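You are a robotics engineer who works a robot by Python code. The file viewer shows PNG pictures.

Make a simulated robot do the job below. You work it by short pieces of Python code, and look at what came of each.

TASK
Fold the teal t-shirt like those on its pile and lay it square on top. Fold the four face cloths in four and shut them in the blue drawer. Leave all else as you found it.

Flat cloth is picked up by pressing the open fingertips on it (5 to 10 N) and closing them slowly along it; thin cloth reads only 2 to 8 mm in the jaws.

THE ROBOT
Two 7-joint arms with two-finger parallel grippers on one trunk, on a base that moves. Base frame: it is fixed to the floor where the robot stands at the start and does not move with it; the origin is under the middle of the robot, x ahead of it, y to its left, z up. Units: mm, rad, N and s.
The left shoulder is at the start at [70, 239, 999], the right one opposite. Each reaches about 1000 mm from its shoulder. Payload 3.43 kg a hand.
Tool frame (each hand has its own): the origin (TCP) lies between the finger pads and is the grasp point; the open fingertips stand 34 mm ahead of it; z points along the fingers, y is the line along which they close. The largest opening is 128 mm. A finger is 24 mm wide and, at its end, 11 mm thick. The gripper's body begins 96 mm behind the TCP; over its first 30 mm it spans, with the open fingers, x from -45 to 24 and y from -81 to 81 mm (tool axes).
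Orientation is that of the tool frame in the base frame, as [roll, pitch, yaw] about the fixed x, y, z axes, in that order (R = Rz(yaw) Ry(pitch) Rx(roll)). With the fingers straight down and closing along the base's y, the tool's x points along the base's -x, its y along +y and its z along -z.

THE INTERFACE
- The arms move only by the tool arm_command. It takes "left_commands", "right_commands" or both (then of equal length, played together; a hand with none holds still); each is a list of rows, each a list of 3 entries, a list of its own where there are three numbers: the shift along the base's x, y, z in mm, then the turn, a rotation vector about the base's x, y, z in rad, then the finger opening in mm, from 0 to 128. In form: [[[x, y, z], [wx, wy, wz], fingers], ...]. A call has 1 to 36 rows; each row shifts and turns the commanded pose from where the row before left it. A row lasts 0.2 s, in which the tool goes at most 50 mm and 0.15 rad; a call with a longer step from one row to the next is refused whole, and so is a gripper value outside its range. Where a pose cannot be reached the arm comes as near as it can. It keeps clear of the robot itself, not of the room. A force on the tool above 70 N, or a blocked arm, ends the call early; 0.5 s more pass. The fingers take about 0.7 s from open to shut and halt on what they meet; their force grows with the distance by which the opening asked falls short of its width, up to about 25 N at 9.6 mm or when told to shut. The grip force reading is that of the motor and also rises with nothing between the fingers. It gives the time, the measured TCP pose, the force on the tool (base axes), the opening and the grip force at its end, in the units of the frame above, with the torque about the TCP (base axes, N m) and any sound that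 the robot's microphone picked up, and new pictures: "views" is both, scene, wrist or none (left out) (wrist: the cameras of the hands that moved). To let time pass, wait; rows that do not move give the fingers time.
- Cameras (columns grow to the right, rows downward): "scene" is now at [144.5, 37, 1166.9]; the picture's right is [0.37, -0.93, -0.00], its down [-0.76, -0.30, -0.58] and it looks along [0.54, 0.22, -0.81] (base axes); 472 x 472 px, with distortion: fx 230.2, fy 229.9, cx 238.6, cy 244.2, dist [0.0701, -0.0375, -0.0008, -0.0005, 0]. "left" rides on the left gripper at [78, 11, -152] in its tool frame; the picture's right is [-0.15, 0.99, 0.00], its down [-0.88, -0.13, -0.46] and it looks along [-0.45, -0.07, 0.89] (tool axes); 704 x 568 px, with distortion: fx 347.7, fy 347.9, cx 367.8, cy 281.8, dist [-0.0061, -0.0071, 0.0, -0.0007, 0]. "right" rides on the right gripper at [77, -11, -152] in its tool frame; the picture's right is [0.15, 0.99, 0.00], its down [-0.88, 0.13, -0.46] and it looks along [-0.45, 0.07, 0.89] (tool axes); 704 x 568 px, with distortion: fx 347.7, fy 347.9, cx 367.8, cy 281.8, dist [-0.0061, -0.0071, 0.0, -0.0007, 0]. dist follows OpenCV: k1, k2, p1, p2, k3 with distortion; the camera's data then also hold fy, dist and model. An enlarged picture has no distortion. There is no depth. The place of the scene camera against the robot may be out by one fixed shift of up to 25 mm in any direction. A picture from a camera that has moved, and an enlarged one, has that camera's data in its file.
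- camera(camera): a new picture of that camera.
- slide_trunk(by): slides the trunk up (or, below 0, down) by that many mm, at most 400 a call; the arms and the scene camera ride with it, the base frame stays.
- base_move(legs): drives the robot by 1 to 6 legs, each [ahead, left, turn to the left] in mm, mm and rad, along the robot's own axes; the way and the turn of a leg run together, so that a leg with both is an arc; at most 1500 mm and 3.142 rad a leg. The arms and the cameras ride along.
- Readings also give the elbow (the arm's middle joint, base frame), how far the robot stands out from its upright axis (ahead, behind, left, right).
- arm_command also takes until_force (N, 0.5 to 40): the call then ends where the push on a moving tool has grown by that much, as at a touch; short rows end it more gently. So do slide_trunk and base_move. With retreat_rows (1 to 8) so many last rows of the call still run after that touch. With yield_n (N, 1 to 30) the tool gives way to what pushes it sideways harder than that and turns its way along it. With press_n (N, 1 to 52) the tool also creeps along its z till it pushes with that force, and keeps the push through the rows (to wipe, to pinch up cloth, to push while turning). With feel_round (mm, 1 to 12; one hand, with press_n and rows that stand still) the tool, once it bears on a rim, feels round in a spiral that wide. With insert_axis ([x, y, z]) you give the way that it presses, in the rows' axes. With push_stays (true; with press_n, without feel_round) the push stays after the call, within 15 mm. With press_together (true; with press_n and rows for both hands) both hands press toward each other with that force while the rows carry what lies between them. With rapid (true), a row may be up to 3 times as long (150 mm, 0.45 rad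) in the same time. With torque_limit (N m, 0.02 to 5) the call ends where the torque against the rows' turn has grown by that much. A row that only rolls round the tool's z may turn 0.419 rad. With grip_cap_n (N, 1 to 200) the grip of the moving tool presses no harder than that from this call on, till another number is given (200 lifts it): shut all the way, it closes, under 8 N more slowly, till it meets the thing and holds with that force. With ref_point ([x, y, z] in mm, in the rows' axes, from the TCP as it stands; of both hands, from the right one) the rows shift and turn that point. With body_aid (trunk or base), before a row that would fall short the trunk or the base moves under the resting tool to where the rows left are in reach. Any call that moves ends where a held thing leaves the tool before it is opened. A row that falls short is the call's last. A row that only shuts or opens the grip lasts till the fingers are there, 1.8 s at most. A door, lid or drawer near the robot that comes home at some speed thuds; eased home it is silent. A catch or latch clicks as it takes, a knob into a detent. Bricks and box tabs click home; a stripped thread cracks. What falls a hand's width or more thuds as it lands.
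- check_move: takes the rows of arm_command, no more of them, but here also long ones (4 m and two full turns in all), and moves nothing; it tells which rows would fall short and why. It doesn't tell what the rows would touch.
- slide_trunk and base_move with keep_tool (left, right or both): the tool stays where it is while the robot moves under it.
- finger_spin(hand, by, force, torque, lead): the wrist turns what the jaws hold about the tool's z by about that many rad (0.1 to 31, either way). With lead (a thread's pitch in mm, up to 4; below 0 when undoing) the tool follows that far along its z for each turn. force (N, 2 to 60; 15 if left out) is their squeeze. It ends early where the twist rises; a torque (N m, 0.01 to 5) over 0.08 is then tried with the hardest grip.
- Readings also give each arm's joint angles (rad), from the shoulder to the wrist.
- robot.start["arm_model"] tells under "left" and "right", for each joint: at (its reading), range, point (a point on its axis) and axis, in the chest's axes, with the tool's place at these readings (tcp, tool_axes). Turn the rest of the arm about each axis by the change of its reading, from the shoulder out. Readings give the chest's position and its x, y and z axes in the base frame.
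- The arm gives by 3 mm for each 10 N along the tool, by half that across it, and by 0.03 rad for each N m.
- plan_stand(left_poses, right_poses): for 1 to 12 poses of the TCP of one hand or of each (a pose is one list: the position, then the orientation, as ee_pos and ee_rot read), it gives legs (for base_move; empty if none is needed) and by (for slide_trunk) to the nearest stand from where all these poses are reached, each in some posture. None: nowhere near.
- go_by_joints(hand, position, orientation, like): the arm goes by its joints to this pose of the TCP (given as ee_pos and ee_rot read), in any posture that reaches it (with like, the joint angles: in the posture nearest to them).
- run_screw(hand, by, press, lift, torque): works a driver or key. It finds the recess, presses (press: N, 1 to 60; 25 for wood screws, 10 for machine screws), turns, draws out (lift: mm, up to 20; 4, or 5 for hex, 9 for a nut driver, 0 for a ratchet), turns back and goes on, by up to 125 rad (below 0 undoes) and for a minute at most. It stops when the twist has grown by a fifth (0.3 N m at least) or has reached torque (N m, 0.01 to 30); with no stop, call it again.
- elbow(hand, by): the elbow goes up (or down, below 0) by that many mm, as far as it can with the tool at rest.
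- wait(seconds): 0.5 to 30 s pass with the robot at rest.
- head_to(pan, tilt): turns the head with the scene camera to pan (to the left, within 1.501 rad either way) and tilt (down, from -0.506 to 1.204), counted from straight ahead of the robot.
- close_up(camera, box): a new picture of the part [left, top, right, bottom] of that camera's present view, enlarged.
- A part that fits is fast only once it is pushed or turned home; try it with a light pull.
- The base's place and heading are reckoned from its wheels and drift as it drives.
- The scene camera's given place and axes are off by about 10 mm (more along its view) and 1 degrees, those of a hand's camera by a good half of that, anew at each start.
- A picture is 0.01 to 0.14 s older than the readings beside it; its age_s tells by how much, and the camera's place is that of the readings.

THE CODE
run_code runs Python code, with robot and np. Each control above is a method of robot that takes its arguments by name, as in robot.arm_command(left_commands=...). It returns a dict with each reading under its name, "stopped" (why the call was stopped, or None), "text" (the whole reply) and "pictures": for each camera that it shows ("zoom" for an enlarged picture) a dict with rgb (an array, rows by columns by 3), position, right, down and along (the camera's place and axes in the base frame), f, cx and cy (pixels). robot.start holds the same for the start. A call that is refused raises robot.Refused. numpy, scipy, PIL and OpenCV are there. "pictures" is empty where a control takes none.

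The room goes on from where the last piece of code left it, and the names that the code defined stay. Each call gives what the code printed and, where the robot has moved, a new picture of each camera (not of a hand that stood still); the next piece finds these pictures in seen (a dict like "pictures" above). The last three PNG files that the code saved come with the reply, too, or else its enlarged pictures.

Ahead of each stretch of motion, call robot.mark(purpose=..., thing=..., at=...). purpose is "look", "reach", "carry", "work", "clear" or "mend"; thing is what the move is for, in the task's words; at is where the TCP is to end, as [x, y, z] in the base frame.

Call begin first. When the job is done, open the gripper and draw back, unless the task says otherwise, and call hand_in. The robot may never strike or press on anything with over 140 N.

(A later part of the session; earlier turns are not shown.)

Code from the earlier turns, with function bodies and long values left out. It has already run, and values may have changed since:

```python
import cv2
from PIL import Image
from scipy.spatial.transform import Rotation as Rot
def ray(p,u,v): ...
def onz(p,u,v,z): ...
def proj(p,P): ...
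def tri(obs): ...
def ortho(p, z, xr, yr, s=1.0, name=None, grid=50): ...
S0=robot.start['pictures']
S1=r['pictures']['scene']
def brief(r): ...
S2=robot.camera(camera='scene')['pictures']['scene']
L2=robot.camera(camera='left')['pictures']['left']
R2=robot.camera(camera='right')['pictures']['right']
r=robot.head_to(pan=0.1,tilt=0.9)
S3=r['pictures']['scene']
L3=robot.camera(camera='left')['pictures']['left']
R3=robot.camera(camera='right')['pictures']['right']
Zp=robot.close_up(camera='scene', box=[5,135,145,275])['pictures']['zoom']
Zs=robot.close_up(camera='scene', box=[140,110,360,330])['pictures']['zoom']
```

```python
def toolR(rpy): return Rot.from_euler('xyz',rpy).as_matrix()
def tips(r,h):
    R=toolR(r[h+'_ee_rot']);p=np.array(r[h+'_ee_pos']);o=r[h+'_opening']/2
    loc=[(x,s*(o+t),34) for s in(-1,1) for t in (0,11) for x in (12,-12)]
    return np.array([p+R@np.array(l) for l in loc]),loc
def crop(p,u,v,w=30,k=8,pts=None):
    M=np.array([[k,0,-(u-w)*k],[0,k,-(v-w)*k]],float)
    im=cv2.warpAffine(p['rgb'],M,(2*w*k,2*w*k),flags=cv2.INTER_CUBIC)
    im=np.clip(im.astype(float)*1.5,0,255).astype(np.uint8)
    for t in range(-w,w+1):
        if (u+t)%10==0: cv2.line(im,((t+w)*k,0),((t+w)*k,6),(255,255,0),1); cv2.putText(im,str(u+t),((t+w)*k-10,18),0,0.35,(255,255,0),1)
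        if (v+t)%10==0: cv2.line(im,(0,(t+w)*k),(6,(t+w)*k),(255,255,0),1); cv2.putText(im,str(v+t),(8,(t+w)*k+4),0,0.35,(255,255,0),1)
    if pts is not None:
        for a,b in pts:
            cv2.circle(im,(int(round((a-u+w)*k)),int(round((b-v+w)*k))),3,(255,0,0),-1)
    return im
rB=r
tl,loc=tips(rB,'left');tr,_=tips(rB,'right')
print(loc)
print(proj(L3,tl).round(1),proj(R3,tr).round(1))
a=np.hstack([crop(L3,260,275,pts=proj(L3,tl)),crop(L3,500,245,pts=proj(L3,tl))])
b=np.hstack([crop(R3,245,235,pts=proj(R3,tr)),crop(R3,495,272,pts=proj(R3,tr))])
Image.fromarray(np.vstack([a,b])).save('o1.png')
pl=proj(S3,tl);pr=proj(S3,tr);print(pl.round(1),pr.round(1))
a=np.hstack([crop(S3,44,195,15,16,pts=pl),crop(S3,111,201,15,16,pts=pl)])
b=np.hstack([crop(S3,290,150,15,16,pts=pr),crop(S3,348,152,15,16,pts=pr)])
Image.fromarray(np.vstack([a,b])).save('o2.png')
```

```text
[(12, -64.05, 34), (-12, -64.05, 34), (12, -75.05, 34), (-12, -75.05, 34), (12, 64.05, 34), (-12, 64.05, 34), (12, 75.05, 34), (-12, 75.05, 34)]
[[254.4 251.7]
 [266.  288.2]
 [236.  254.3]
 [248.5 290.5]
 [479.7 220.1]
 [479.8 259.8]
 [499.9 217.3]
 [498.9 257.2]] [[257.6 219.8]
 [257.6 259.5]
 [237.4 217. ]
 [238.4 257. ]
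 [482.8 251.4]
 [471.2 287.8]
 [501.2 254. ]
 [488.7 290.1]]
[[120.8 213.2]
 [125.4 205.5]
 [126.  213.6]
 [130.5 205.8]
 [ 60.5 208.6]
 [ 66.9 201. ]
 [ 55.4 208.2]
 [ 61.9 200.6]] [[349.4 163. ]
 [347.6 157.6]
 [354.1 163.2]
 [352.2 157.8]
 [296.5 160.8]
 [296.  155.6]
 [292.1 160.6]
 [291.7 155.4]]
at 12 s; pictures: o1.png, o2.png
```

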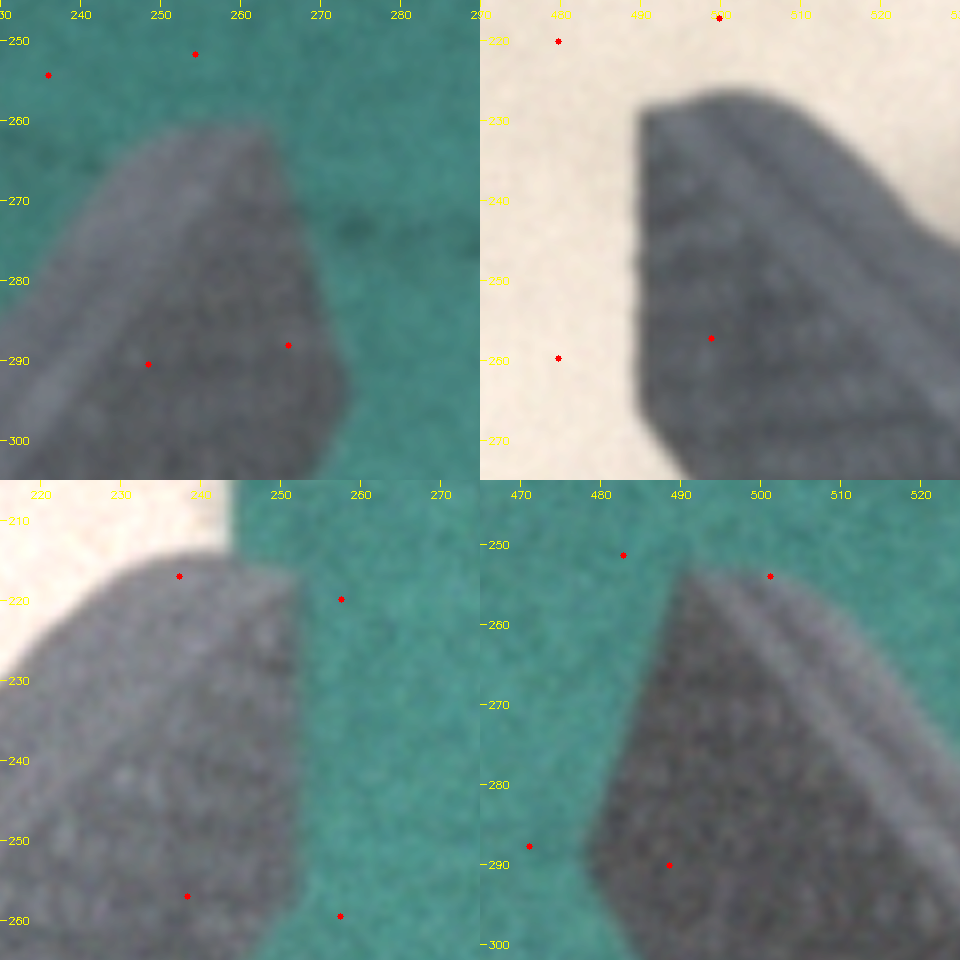

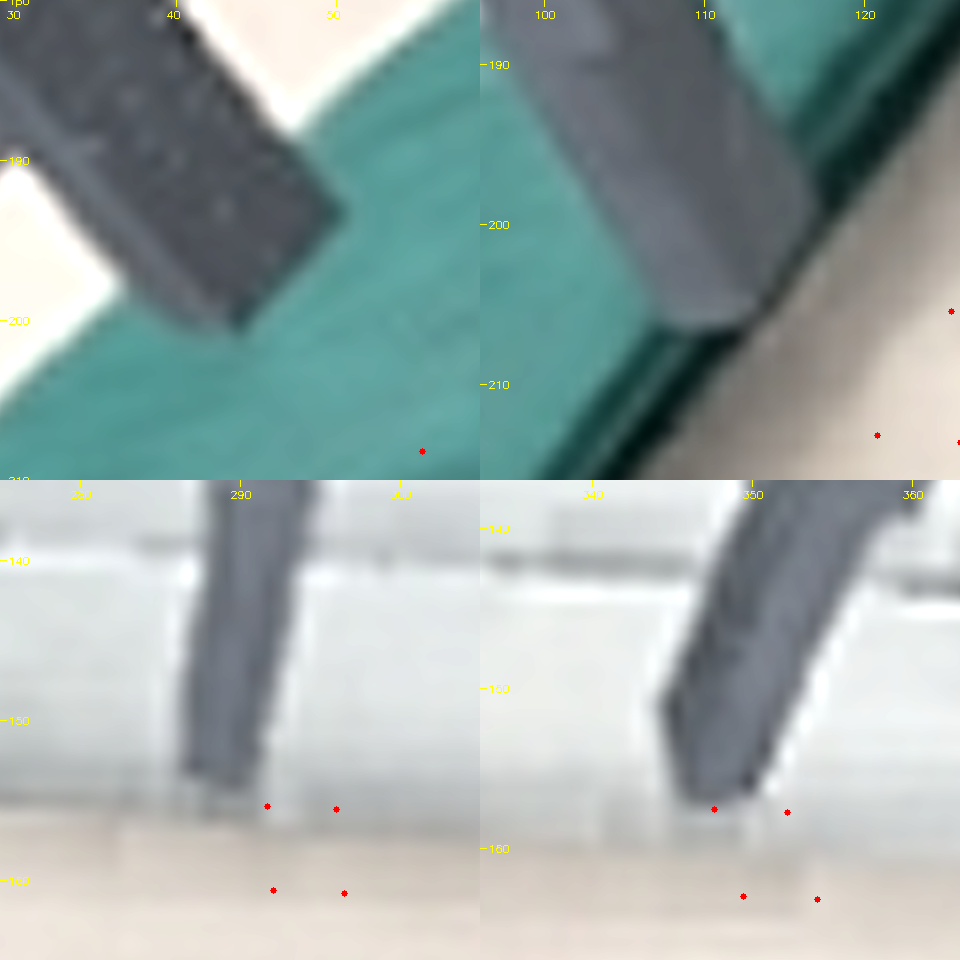

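```python
from scipy.optimize import least_squares
views={'S0':(S0['scene'],'scene',0),'S1':(S1,'scene',0),'S2':(S2,'scene',0),'L0':(S0['left'],'left',0),'L2':(L2,'left',0),'R0':(S0['right'],'right',0),'R2':(R2,'right',0),
'S3':(S3,'scene',1),'L3':(L3,'left',1),'R3':(R3,'right',1)}
obs={'S0':dict(Y1=(123,172),Y2=(236,195),Y3=(263,128),O1=(249,199),O2=(385,225),O4=(274,131),H2=(198,69)),
'S1':dict(Y1=(286,264),Y2=(396,344),Y3=(453,282),O1=(415,359),H2=(386,200)),
'S2':dict(Y1=(275,334),Y2=(350,411),Y3=(401,352),Y4=(326,298),O1=(361,426),O4=(412,361),H1=(287,309),TIP=(190,251),CUF=(219,259)),
'L0':dict(Y1=(505,183),Y2=(107,291),O1=(72,296)),
'L2':dict(Y1=(430,144),Y2=(246,194),Y3=(307,343),Y4=(457,308),O1=(228,199),O2=(72,244),O4=(291,345),H1=(472,208)),
'R0':dict(O3=(407,358)),
'R2':dict(O1=(627,27),O2=(408,14),O3=(390,232),O4=(563,238),Y2=(651,31),Y3=(582,240),H2=(683,399)),
'S3':dict(TIP=(177,291),CUF=(224,272),PIT=(221,259),H1=(347,272),H2=(329,179),N1=(155,215),N2=(167,189),Y1=(368,306),Y4=(353,235),Y3=(433,242),Y2=(466,316),O4=(441,243),CUF2=(243,165)),
'L3':dict(TIP=(272,165),CUF=(201,234),PIT=(221,261),N1=(410,329),N2=(414,398)),
'R3':dict(H1=(248,38),H2=(243,352),TIP=(697,6),CUF=(567,60),PIT=(566,103),N1=(686,257),N2=(637,334),CUF2=(441,399),Y4=(212,168),Y3=(18,137))}
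def satimg(p):
    a=p['rgb'].astype(np.float32)+5
    return cv2.GaussianBlur((a.max(2)-a.min(2))/a.max(2),(0,0),0.7)
for vn in obs:
    g=satimg(views[vn][0]); w=3 if vn[0]=='S' else 5
    for k,(u,v) in obs[vn].items():
        c=cv2.cornerSubPix(g,np.array([[[u,v]]],np.float32),(w,w),(-1,-1),(3,30,0.01))[0,0]
        if np.hypot(c[0]-u,c[1]-v)<2.0: obs[vn][k]=((c[0]+u)/2,(c[1]+v)/2)
def corr(p,x,shift=None,head=0.):
    q=dict(p);M=np.stack([p['right'],p['down'],p['along']],1)
    M2=M@Rot.from_rotvec(x[:3]).as_matrix()
    q['right'],q['down'],q['along']=M2.T
    q['position']=np.array(p['position'])+M@x[3:6]
    if shift is not None: q['position']=q['position']+Rot.from_euler('z',head).apply(shift)
    return q
def tp(r,h,l): return np.array(r[h+'_ee_pos'])+toolR(r[h+'_ee_rot'])@np.array(l,float)
known=[('L3',tp(rB,'left',l),uv) for l,uv in [((11.6,-64,34),(263.8,261.3)),((-11.6,-64,34),(274,295)),((11.6,64,34),(489.6,228.3)),((-11.6,64,34),(489.6,266.5))]]
known+=[('R3',tp(rB,'right',l),uv) for l,uv in [((11.6,-64,34),(252.5,216.5)),((-11.6,-64,34),(252.8,256)),((11.6,64,34),(490.5,252.5)),((-11.6,64,34),(478,289.5))]]
known+=[('S3',tp(rB,'left',l),uv) for l,uv in [((11.6,64,34),(44,201)),((-11.6,64,34),(50.7,193.3)),((11.6,-64,34),(107,205.7))]]
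known+=[('S3',tp(rB,'right',l),uv) for l,uv in [((-11.6,-64,34),(344.3,151)),((11.6,-64,34),(345.7,156.6)),((11.6,64,34),(291,154.3))]]
names=sorted({k for o in obs.values() for k in o})
P0={}
for vn in obs:
    for k,uv in obs[vn].items(): P0[k]=onz(views[vn][0],*uv,810)[:2]
ci={'scene':0,'left':6,'right':12}
def cams(x):
    return {vn:corr(p,x[ci[c]:ci[c]+6],x[18:21] if c=='scene' else None,0.136*st) for vn,(p,c,st) in views.items()}
def res(x):
    C=cams(x);out=[]
    for vn in obs:
        for k,uv in obs[vn].items():
            i=25+2*names.index(k);P=np.array([x[i],x[i+1],x[21]])
            if views[vn][2]==0:
                c0=np.array([400,700,0]);P=Rot.from_euler('z',x[24]).apply(P-c0)+c0+[x[22],x[23],0]
            out+=list((proj(C[vn],P)[0]-uv)/(0.7 if vn[0]=='S' else 1.0))
    for vn,P,uv in known: out+=list((proj(C[vn],P)[0]-uv)/0.6)
    sig=np.array([.017]*3+[8,8,12]+([.01]*3+[5,5,7])*2+[14]*3)
    out+=list(x[:21]/sig)+list(x[22:25]/np.array([20,20,.03]))
    return np.array(out)
x0=np.concatenate([np.zeros(21),[810,0,0,0],np.concatenate([P0[k] for k in names])])
sol=least_squares(res,x0,loss='soft_l1',x_scale=np.array(([.01]*3+[5]*3)*3+[5]*6+[.01]+[5]*(2*len(names))))
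X=sol.x;np.set_printoptions(suppress=True,precision=3,linewidth=160)
print(X[:6],X[6:12],X[12:18],X[18:21],X[21:25],sep='\n');rr=res(X);print(np.sqrt((rr**2).mean()),np.abs(rr).max())
print(rr[-24-28:-24].round(1))
for i,k in enumerate(names): print(k,X[25+2*i:27+2*i].round(1))
```

```text
[-0.018  0.008 -0.008  5.98  -0.075  4.267]
[ 0.013 -0.008 -0.001 -3.68  -1.69   0.81 ]
[ 0.001 -0.002 -0.012 -0.084 -0.204 11.059]
[ 7.308 -6.794 -9.952]
[800.646   1.387  -3.438  -0.009]
0.6885281454824809 2.856126461182953
[-0.2 -2.4  0.8 -0.  -0.1  0.2 -0.3  0.4  0.5 -0.4 -0.3  1.6  0.2 -0.2 -0.1 -0.   0.  -0.7  0.2 -0.5  0.3  0.5  0.1  0.3  0.5  0.   1.2 -0.8]
CUF [473.7 886.6]
CUF2 [1059.5  956.2]
H1 [568.1 498. ]
H2 [1055.7  557. ]
N1 [ 653.5 1214.2]
N2 [ 807.1 1230.3]
O1 [503.7 141.3]
O2 [ 538.1 -127. ]
O3 [811.2 -94.2]
O4 [774.3 172.3]
PIT [517.3 909.9]
TIP [ 374.6 1008.1]
Y1 [467.7 439.7]
Y2 [502.7 171.3]
Y3 [773.1 202.8]
Y4 [737.5 469.8]
at 12 s; pictures: none, as the robot has not moved
```

```python
CAL=X.copy()
state={'head':0.136,'r':rB}
def fix(p,c):
    return corr(p,CAL[ci[c]:ci[c]+6],CAL[18:21] if c=='scene' else None,state['head'])
def cam(c): return fix(robot.camera(camera=c)['pictures'][c],c)
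def zoom(c,box): return fix(robot.close_up(camera=c,box=[int(b) for b in box])['pictures']['zoom'],c)
cS3,cL3,cR3=fix(S3,'scene'),fix(L3,'left'),fix(R3,'right')
ZT=800
e=[onz(cL3,u,v,ZT)[:2] for u,v in [(0,193),(352,147),(703,97)]];print(e)
TH=np.arctan2(-(e[2][0]-e[0][0]),e[2][1]-e[0][1]);print(TH)
TO=np.array(e[0]);U=np.array([np.cos(TH),np.sin(TH)]);V=np.array([-np.sin(TH),np.cos(TH)])
TO=TO-V*(TO@V)
def T2B(u,v,z=None):
    p=TO+U*u+V*v
    return p if z is None else np.array([p[0],p[1],z])
def B2T(P):
    P=np.array(P,float);d=P[:2]-TO
    return np.array([d@U,d@V]+list(P[2:]))
def tor(p,z,ur,vr,s=1.0,name=None,grid=50,gain=1.3,pts=None):
    us=np.arange(ur[1],ur[0],-1/s); vs=np.arange(vr[1],vr[0],-1/s)
    A,B=np.meshgrid(us,vs,indexing='ij')
    P=np.stack([TO[0]+U[0]*A.ravel()+V[0]*B.ravel(),TO[1]+U[1]*A.ravel()+V[1]*B.ravel(),np.full(A.size,z)],1)
    uv=proj(p,P).astype(np.float32)
    im=cv2.remap(np.ascontiguousarray(p['rgb']),uv[:,0].reshape(A.shape),uv[:,1].reshape(A.shape),cv2.INTER_CUBIC)
    im=np.clip(im*gain,0,255).astype(np.uint8)
    if grid:
        ov=im.copy();gu=range(int(np.ceil(ur[0]/grid))*grid,int(ur[1]),grid);gv=range(int(np.ceil(vr[0]/grid))*grid,int(vr[1]),grid)
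        for x in gu: r_=int(round((ur[1]-x)*s)); cv2.line(ov,(0,r_),(im.shape[1],r_),(255,255,255),1)
        for y in gv: c=int(round((vr[1]-y)*s)); cv2.line(ov,(c,0),(c,im.shape[0]),(255,255,255),1)
        im=cv2.addWeighted(im,0.8,ov,0.2,0)
        for x in gu: cv2.putText(im,str(x),(2,int(round((ur[1]-x)*s))-2),0,0.38,(255,0,0),1)
        for y in gv: cv2.putText(im,str(y),(int(round((vr[1]-y)*s))+2,10),0,0.38,(255,0,0),1)
    if pts is not None:
        for a,b in pts: cv2.circle(im,(int(round((vr[1]-b)*s)),int(round((ur[1]-a)*s))),3,(255,0,255),-1)
    if name: Image.fromarray(im).save(name)
    return im
for i,k in enumerate(names): print(k,B2T(X[25+2*i:27+2*i]).round(1))
print('robot',B2T([-54,731.2]))
tor(fix(Zs,'scene'),801,(-50,850),(350,1300),1.05,'o1.png')
tor(cR3,801,(-50,850),(350,1300),1.05,'o2.png')
a=tor(fix(Zp,'scene'),845,(0,650),(1250,1800),1.0);b=tor(cL3,845,(0,650),(1250,1800),1.0)
Image.fromarray(np.hstack([a,b])).save('o3.png')
```

```text
[array([407.026, 595.895]), array([ 351.738, 1123.644]), array([ 292.663, 1584.715])]
0.11514482808853921
CUF [ 99.6 826.3]
CUF2 [689.5 828.1]
H1 [148.8 429.4]
H2 [639.9 432. ]
N1 [ 315.8 1131.1]
N2 [ 470.3 1129.4]
O1 [43.8 82.5]
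O2 [  47.1 -188. ]
O3 [ 322.2 -186.8]
O4 [316.2  82.2]
PIT [145.7 844.5]
TIP [ 15.2 958.4]
Y1 [ 42.4 383.1]
Y2 [ 46.2 112.4]
Y3 [318.5 112.6]
Y4 [313.7 381.9]
robot [-442.428  732.562]
at 12 s; pictures: o1.png, o2.png, o3.png
```

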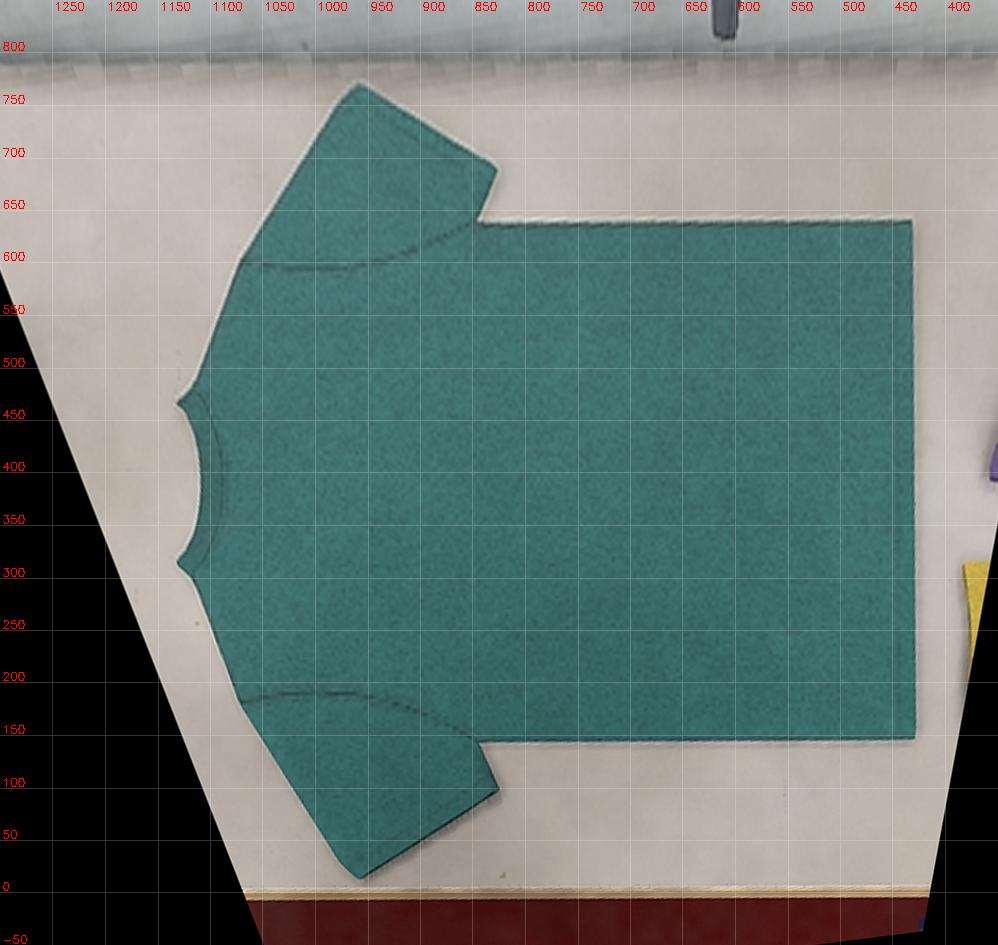

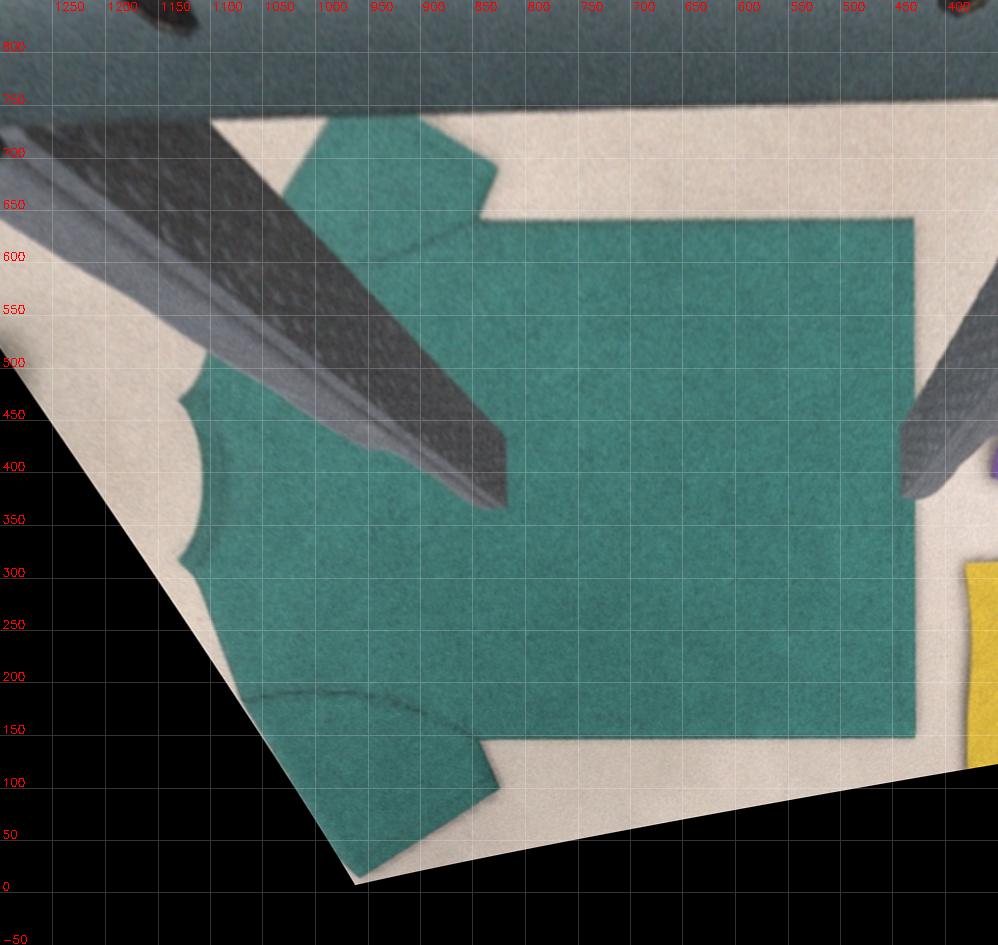

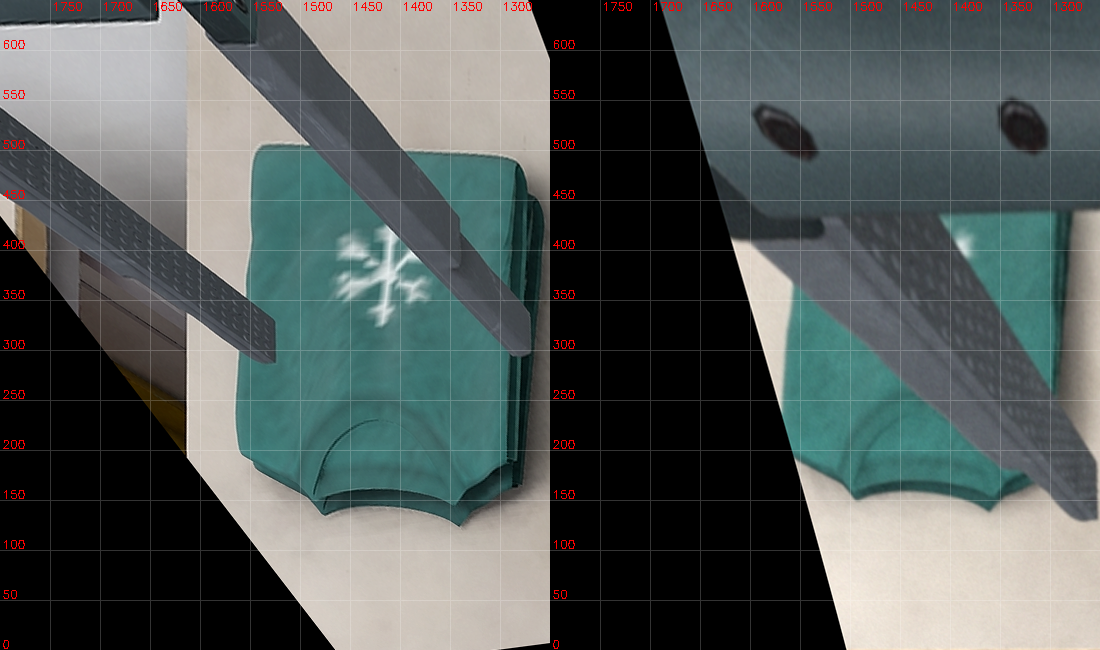

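```python
from scipy.interpolate import CubicSpline, PchipInterpolator
from scipy.spatial.transform import Slerp
RD=np.array([[-1,0,0],[0,1,0],[0,0,-1.]])
def Rt(yaw=0.,lean=(0,0)):
    # fingers down; yaw from the table's u axis; lean=(au,av): fingers point by these angles toward +u,+v
    R=Rot.from_euler('z',TH+yaw).as_matrix()@RD
    w=np.append(-V*lean[0]+U*lean[1],0)
    return Rot.from_rotvec(w).as_matrix()@R
def tip2tcp(u,v,z,R): return T2B(u,v,z)-34*R[:,2]
def upd(r):
    state['r']=r
    if 'robot x, y, heading' in r: state['head']=r['robot x, y, heading'][2]
    return r
def cur(h):
    r=state['r'];return np.array(r[h+'_ee_pos'],float),toolR(r[h+'_ee_rot']),r[h+'_opening']
def tipT(h):
    p,R,o=cur(h);return B2T(p+34*R[:,2])
grip={'left':128,'right':128}
def show(r=None):
    r=r or state['r']
    print('t',r.get('clock'),'stopped',r.get('stopped'))
    for h in('left','right'):
        p=np.array(r[h+'_ee_pos']);R=toolR(r[h+'_ee_rot'])
        print(' ',h,'tip',B2T(p+34*R[:,2]).round(1),'z-axis',np.array([R[:2,2]@U,R[:2,2]@V,R[2,2]]).round(2),'F',r[h+'_contact_force'],'M',r[h+'_moment'],'open',r[h+'_opening'],'gf',r[h+'_grasp_force'],'q',np.round(r[h+'_joint angles'],2))
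def mkrows(h,seq,start=None):
    p,R,_=start or cur(h);rows=[]
    for P,Q,o in seq:
        w=Rot.from_matrix(Q@R.T).as_rotvec()
        rows.append([[float(a) for a in (P-p)],[float(a) for a in w],float(np.clip(o,0,128))]);p,R=P,Q
    return rows
def sample(h,wps,n,ease=True,ts=None,start=None):
    # wps: list of (tipT(u,v,z),R,opening); smooth curve from the present pose
    p,R,o=start or cur(h)
    pts=np.array([B2T(p+34*R[:,2])]+[np.array(w[0],float) for w in wps]);Rs=[R]+[w[1] for w in wps];os_=[grip[h] if start is None else o]+[w[2] for w in wps]
    if ts is None:
        d=[max(np.linalg.norm(pts[i+1]-pts[i]),300*np.linalg.norm(Rot.from_matrix(Rs[i+1]@Rs[i].T).as_rotvec()),1.) for i in range(len(wps))]
        ts=np.cumsum([0]+d)
    else: ts=np.array([0]+list(ts),float)
    ts=ts/ts[-1]
    f=PchipInterpolator(ts,pts);sl=Slerp(ts,Rot.from_matrix(np.array(Rs)))
    t=np.arange(1,n+1)/n
    if ease: t=0.6*t+0.4*(3*t*t-2*t**3)
    t=np.clip(t,0,1)
    out=[]
    for a in t:
        Q=sl(a).as_matrix();x=f(a);out.append((tip2tcp(*x,Q),Q,np.interp(a,ts,os_)))
    return out
def okrows(rows,vmax,wmax): return all(np.linalg.norm(a)<=vmax and np.linalg.norm(b)<=wmax for a,b,_ in rows)
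def plan(left=None,right=None,vmax=48,wmax=0.14,ts=None,nmin=2,ease=True):
    for n in range(nmin,200):
        rows={h:mkrows(h,sample(h,w,n,ease,ts)) for h,w in(('left',left),('right',right)) if w}
        if all(okrows(x,vmax,wmax) for x in rows.values()): return rows
def chk(rows):
    n=len(next(iter(rows.values())));print('rows',n)
    if n>36:
        k=int(np.ceil(n/36));new={}
        for h,x in rows.items():
            new[h]=[]
            for i in range(0,n,k):
                Q=Rot.identity()
                for y in x[i:i+k]: Q=Rot.from_rotvec(y[1])*Q
                new[h].append([list(map(float,np.sum([y[0] for y in x[i:i+k]],0))),list(map(float,Q.as_rotvec())),x[i:i+k][-1][2]])
        rows=new
    r=robot.check_move(**{h+'_commands':x for h,x in rows.items()});print(r['text'])
def run(rows,**kw):
    n=len(next(iter(rows.values())))
    for i in range(0,n,36):
        r=upd(robot.arm_command(**{h+'_commands':x[i:i+36] for h,x in rows.items()},**kw))
        for h,x in rows.items(): grip[h]=x[i:i+36][-1][2]
        if r['stopped']: break
    show(r);return r
def mark(pur,thing,h_or_pt):
    robot.mark(purpose=pur,thing=thing,at=[float(round(a)) for a in T2B(*h_or_pt)+[0,0,34]])
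RL=Rt(-np.pi/2);RR=Rt(np.pi/2)
rows=plan(left=[((40,990,930),Rt(-1.2),60),((56,956,830),RL,44)],right=[((230,490,930),Rt(1.2),60),((184,452,830),RR,44)],ts=[0.72,1])
chk(rows)
```

```text
rows 15
every row is in reach
at 12 s; pictures: scene
```

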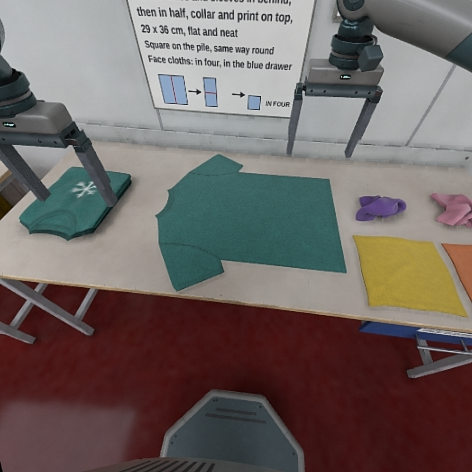

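```python
def chkposes(left=None,right=None):
    rows={}
    for h,w in(('left',left),('right',right)):
        if w: rows[h+'_commands']=mkrows(h,[(tip2tcp(*a,R),R,o) for a,R,o in w])
    print(robot.check_move(**rows)['text'])
chkposes(left=[((56,956,830),RL,44),((-118,956,815),RL,0),((50,956,950),RL,0),((222,956,812),Rt(-np.pi/2,(-0.5,0)),0)],
 right=[((184,452,830),RR,44),((10,452,815),RR,0),((50,452,850),RR,0),((95,452,812),Rt(np.pi/2,(-0.5,0)),0)])
mark('reach','teal t-shirt',(56,956,830))
r=run(rows)
cl,cr=cam('left'),cam('right')
a=tor(cl,801,(-40,200),(820,1060),2,grid=20,pts=[(22,956),(33,956),(78,956)]);b=tor(cr,801,(80,320),(360,600),2,grid=20,pts=[(151,452),(162,452),(206,452)])
Image.fromarray(np.hstack([a,b])).save('o1.png')
```

```text
left hand would fall short: row 4 (row 4: the arm is stretched; short by 5.0 mm and 0.017 rad; the last pose is in reach with the trunk moved by -50.0 mm; with body_aid the robot looks for a place from which the rows are in reach)
t 15.9 stopped None
  left tip [ 54.9 955.2 830.5] z-axis [ 0.  0. -1.] F [-0.3, 0.0, 0.4] M [0.01, -0.06, 0.03] open 43.3 gf 0.0 q [ 1.33  0.75 -1.82  2.    1.22 -1.28 -0.26]
  right tip [183.2 450.5 830.5] z-axis [-0.01  0.   -1.  ] F [0.0, 0.3, 0.5] M [-0.07, 0.01, -0.02] open 43.3 gf 0.1 q [ 1.3   0.78 -1.68  1.59  1.36 -1.28 -0.7 ]
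at 16 s; pictures: scene, right, left, o1.png
```

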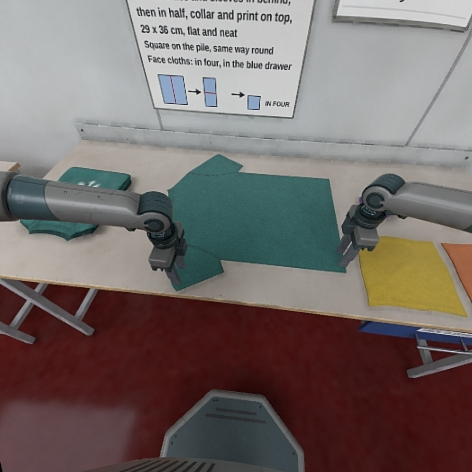

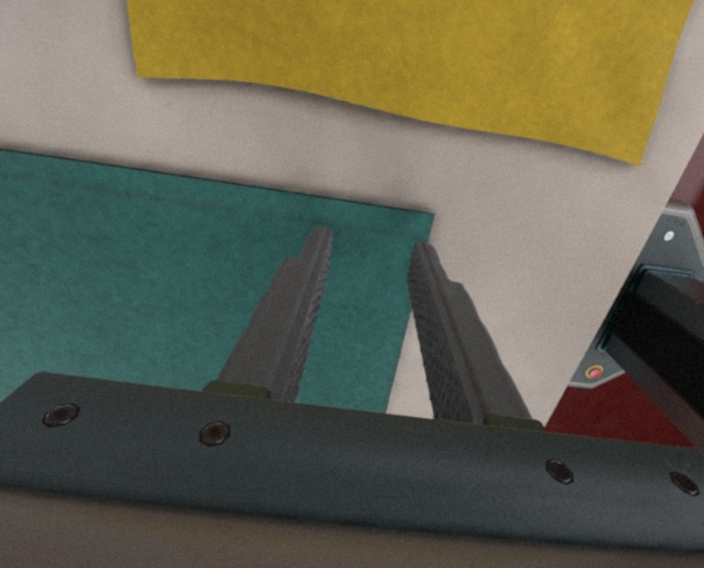

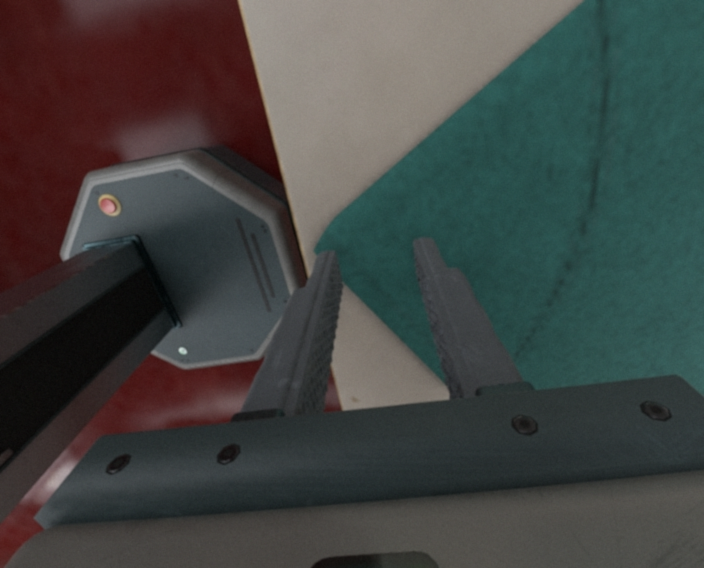

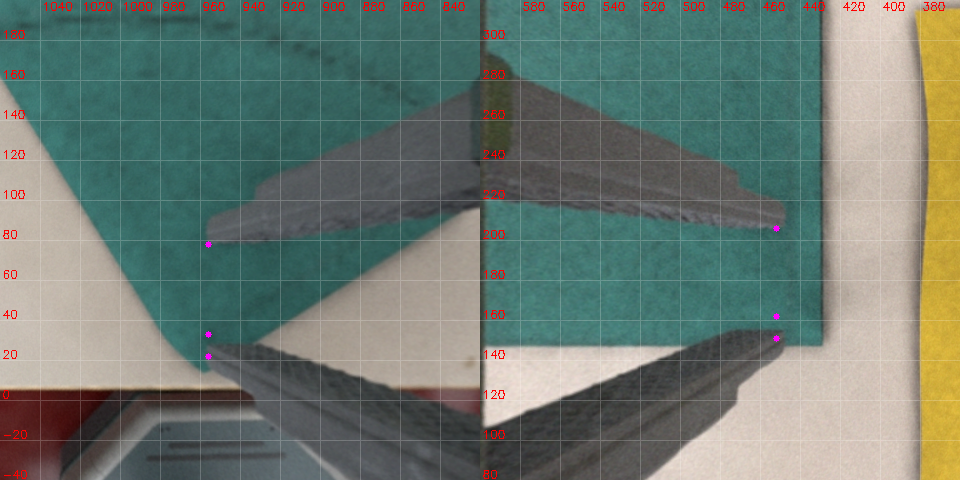

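```python
mark('reach','teal t-shirt',(56,957,800))
Z3=[0,0,0]
rows={'left':[[[0.5,1,-12],Z3,44],[[0,1,-6],Z3,44]]+[[Z3,Z3,44]]*5,'right':[[[0.5,0,-12],Z3,44],[[0,0,-6],Z3,44]]+[[Z3,Z3,44]]*5}
r=run(rows,press_n=7);print(r['text'])
```

```text
t 17.6 stopped None
  left tip [ 55.  957.1 802.3] z-axis [ 0.  0. -1.] F [0.0, 1.6, 9.4] M [-0.07, 0.11, 0.02] open 43.3 gf 0.2 q [ 1.28  0.74 -1.83  1.96  1.18 -1.24 -0.28]
  right tip [183.4 451.6 802.9] z-axis [ 0. -0. -1.] F [-0.9, -0.1, 8.4] M [-0.03, -0.1, 0.01] open 43.0 gf 0.1 q [ 1.25  0.76 -1.69  1.55  1.34 -1.24 -0.71]
clock: 17.6
left_ee_pos: [414.2, 1011.3, 836.3]
left_ee_rot: [3.138, -0.002, 1.688]
left_contact_force: [0.0, 1.6, 9.4]
left_mean force: [0.16, 0.58, 2.75]
left_moment: [-0.07, 0.11, 0.02]
left_opening: 43.3
left_grasp_force: 0.2
left_joint angles: [1.281, 0.742, -1.834, 1.957, 1.175, -1.241, -0.279]
left_elbow: [261.0, 1288.0, 1195.0]
right_ee_pos: [599.9, 524.0, 836.9]
right_ee_rot: [3.142, 0.0, -1.456]
right_contact_force: [-0.9, -0.1, 8.4]
right_mean force: [-0.18, 0.07, 3.42]
right_moment: [-0.03, -0.1, 0.01]
right_opening: 43.0
right_grasp_force: 0.1
right_joint angles: [1.253, 0.763, -1.686, 1.55, 1.335, -1.236, -0.707]
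right_elbow: [395.0, 280.0, 1192.0]
left joints allow a turn about the tool's z of: [2.793, -3.491]
right joints allow a turn about the tool's z of: [3.84, -2.269]
trunk travel left (down, up): [-779.0, 161.0]
robot x, y, heading: [-54.0, 731.2, 0.136]
stands out: [690.0, 300.0, 580.0, 590.0]
chest position: [-53.2, 734.2, 1299.0]
chest axes: [[0.9905, 0.1375, -0.0026], [-0.1375, 0.9905, 0.0], [0.0026, 0.0004, 1.0]]
head pan, tilt: [0.099, 0.901]
at 18 s; pictures: scene, right, left
```

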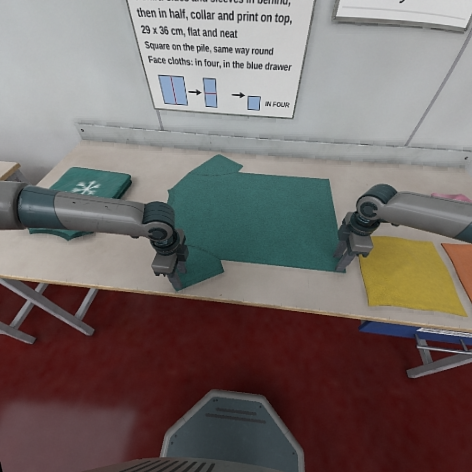

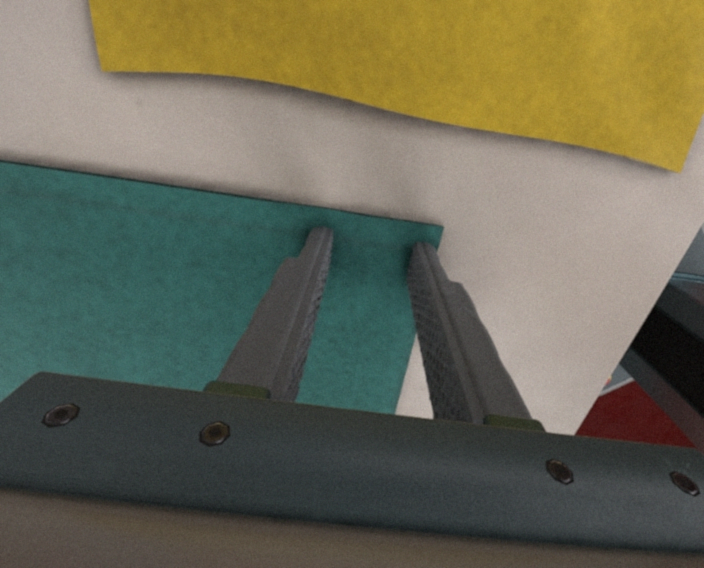

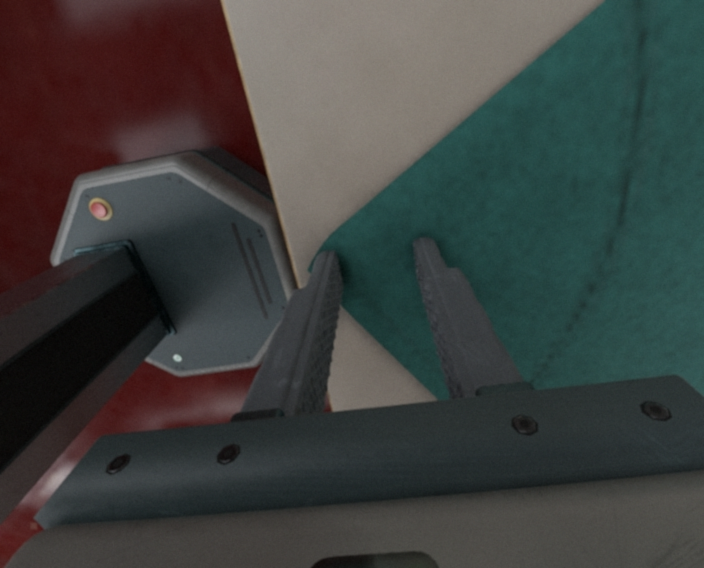

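```python
cl_=[[Z3,Z3,o] for o in (38,32,26,20,14,7,0,0)]
r=run({'left':cl_,'right':cl_},press_n=7)
def handzoom(hs=('left','right'),name='o1.png',box=(270,170,470,340)):
    ims=[zoom(h,box)['rgb'] for h in hs]
    Image.fromarray(np.clip(np.hstack(ims)*1.5,0,255).astype(np.uint8)).save(name)
handzoom()
```

```text
t 20.8 stopped None
  left tip [ 55.7 957.  802.4] z-axis [ 0.01 -0.   -1.  ] F [0.8, 0.2, 7.0] M [-0.18, -0.08, 0.02] open 4.2 gf 22.1 q [ 1.28  0.74 -1.83  1.96  1.17 -1.24 -0.28]
  right tip [183.9 451.6 803.1] z-axis [ 0.  0. -1.] F [1.0, 0.7, 6.7] M [-0.06, -0.08, 0.0] open 4.6 gf 15.9 q [ 1.25  0.76 -1.68  1.55  1.34 -1.24 -0.71]
at 21 s; pictures: scene, right, left, o1.png
```

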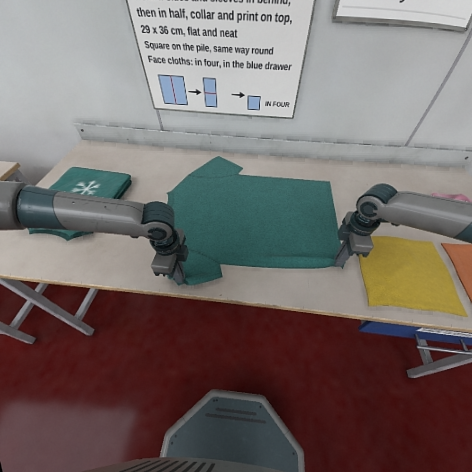

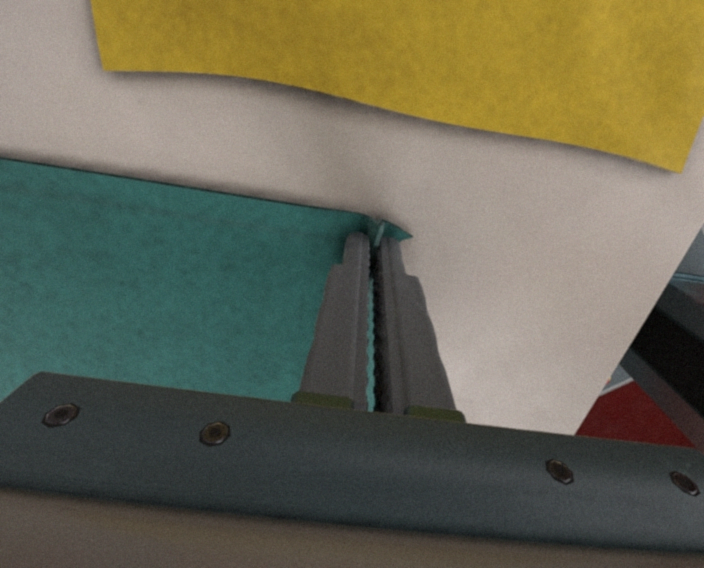

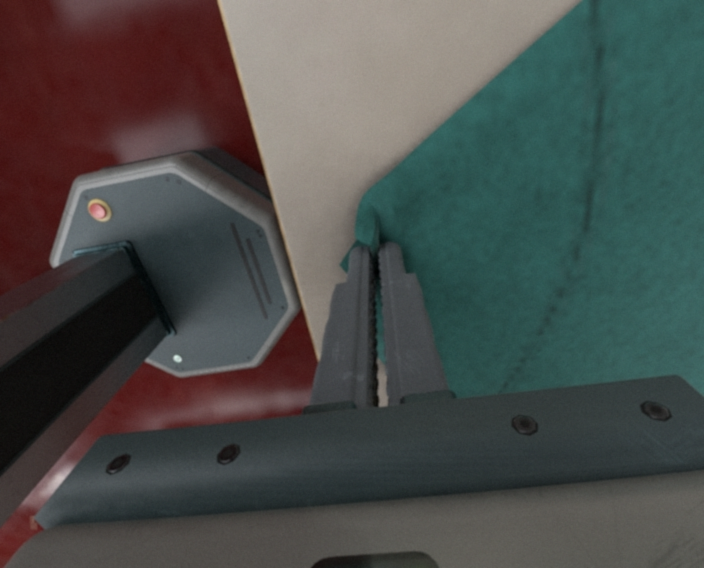

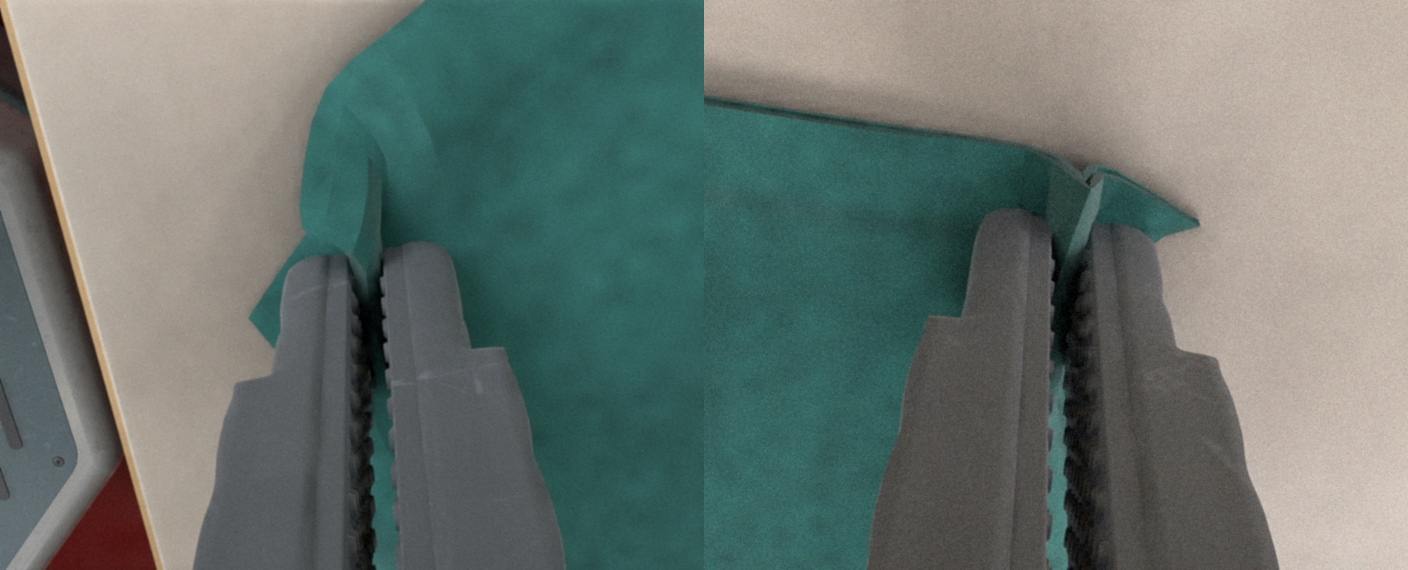

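```python
mark('work','teal t-shirt',(-120,957,815))
rows=plan(left=[((45,957,812),RL,0),((-120,957,815),RL,0)],right=[((173,451.6,812),RR,0),((8,451.6,815),RR,0)],vmax=24)
r=run(rows)
def scene_top(z,ur,vr,s=1.0,name='o1.png',grid=50,pts=None,gain=1.3):
    p=cam('scene')
    uv=proj(p,[T2B(u,v,z) for u in ur for v in vr]);uv=np.clip(uv,0,472)
    c=(uv.min(0)+uv.max(0))/2;w=min(max((uv.max(0)-uv.min(0)).max()/2+4,40),236);c=np.clip(c,w,472-w)
    q=zoom('scene',[c[0]-w,c[1]-w,c[0]+w,c[1]+w])
    state['z']=q
    tor(q,z,ur,vr,s,name,grid,gain,pts);return q
q=scene_top(802,(-150,650),(350,1250),1.1)
```

```text
t 23.2 stopped None
  left tip [-120.3  956.7  812.3] z-axis [-0.01 -0.   -1.  ] F [1.4, -0.3, -0.4] M [0.01, 0.14, 0.0] open 4.2 gf 21.6 q [ 1.16  0.86 -1.92  2.44  0.89 -1.38  0.11]
  right tip [  7.4 451.5 811.2] z-axis [-0.01 -0.   -1.  ] F [0.6, 0.6, 0.5] M [-0.03, 0.03, 0.01] open 4.4 gf 15.7 q [ 1.18  1.   -1.74  2.13  1.11 -1.28 -0.33]
at 24 s; pictures: scene, right, left, o1.png
```

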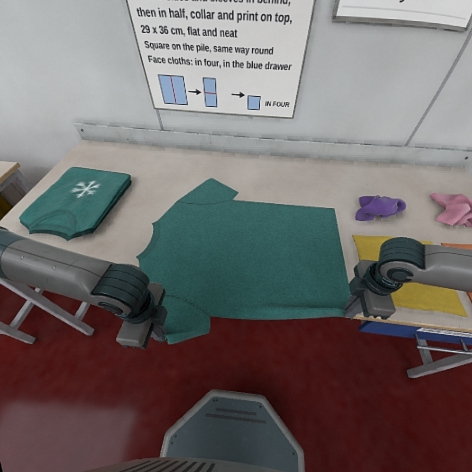

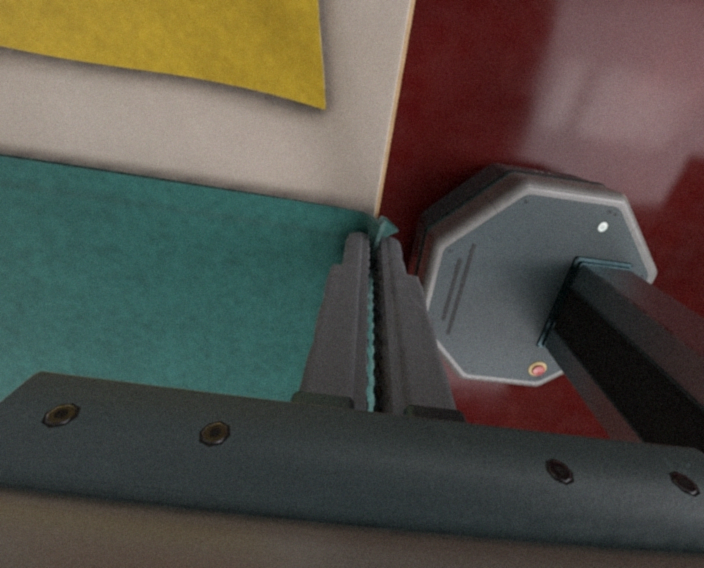

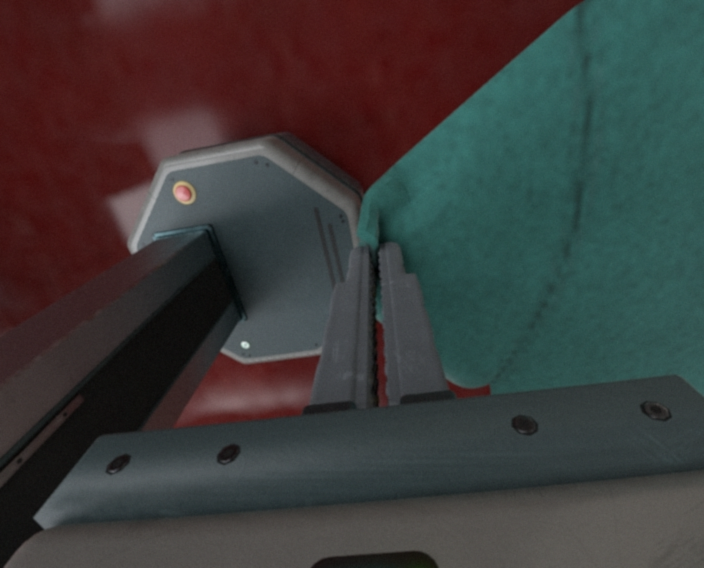

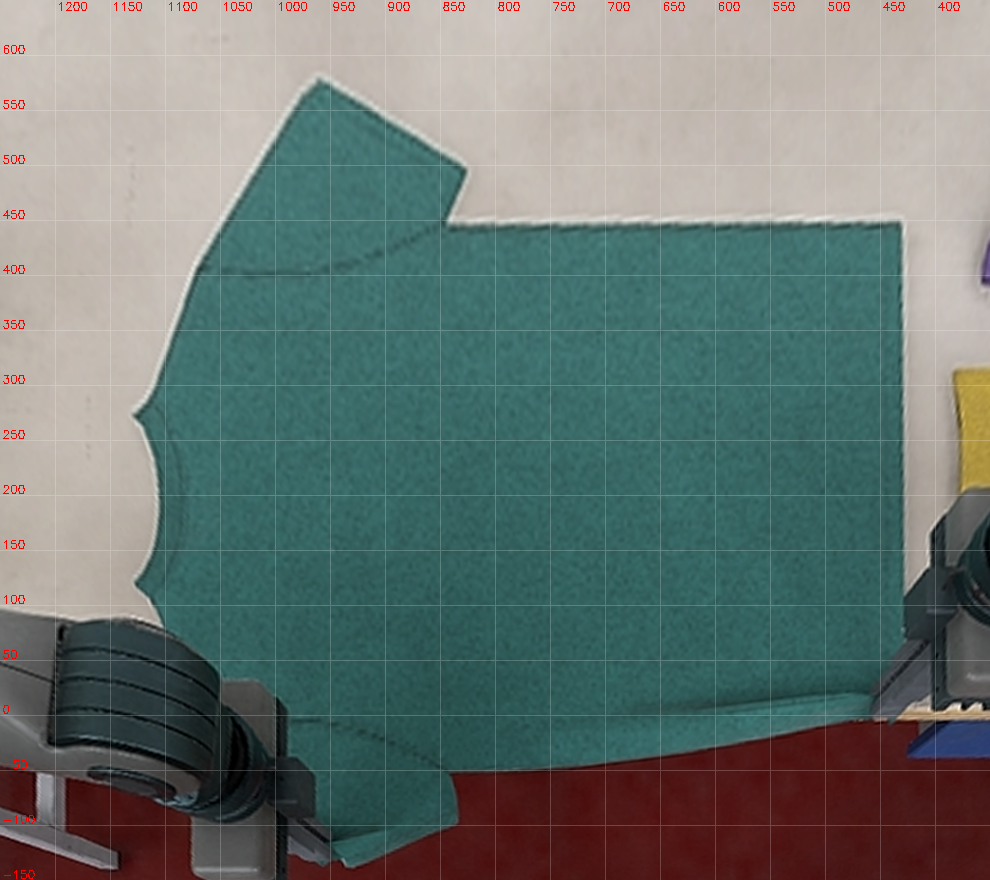

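```python
def arc(uf,L,v,H,yaw,tilt,z0=812,z1=818,sgn=1,N=8):
    w=[]
    for i in range(1,N+1):
        f=i/N;ph=np.pi*f
        w.append(((uf-sgn*L*np.cos(ph),v,z0+(z1-z0)*f+H*np.sin(ph)),Rt(yaw,(-sgn*tilt*np.clip((f-0.15)/0.75,0,1),0)),0))
    return w
wl=arc(51,170,957,140,-np.pi/2,0.42,z1=820);wr=arc(51,43,451.5,48,np.pi/2,0.7,z1=822)
rows=plan(left=wl,right=wr,vmax=32,ts=np.arange(1,9))
chk(rows)
```

```text
rows 21
every row is in reach
at 24 s; pictures: scene
```

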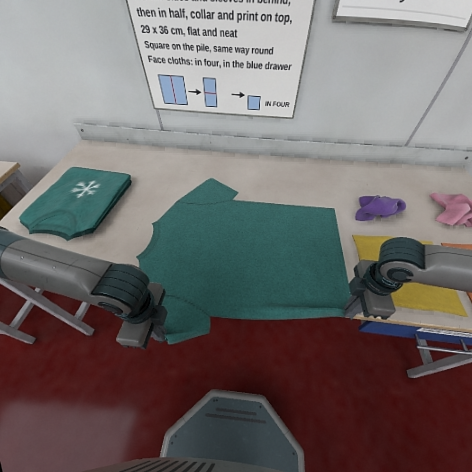

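```python
mark('work','teal t-shirt',(221,957,820))
r=run(rows)
q=scene_top(806,(-100,650),(350,1250),1.1)
Image.fromarray(cv2.resize(np.clip(q['rgb']*1.4,0,255).astype(np.uint8),None,fx=2,fy=2,interpolation=cv2.INTER_CUBIC)).save('o2.png')
```

```text
t 28.4 stopped None
  left tip [221.8 957.3 819.9] z-axis [-0.4  -0.   -0.92] F [-0.1, -1.0, -0.3] M [0.14, -0.03, -0.08] open 4.2 gf 22.0 q [ 1.29  0.26 -1.69  0.71  1.71 -1.61 -1.15]
  right tip [ 94.4 450.5 821.9] z-axis [-0.64  0.   -0.77] F [1.1, -1.1, 2.5] M [0.16, -0.23, -0.15] open 4.2 gf 15.4 q [ 1.23  0.57 -1.7   1.1   1.82 -1.75 -1.01]
at 28 s; pictures: scene, right, left, o1.png, o2.png
```

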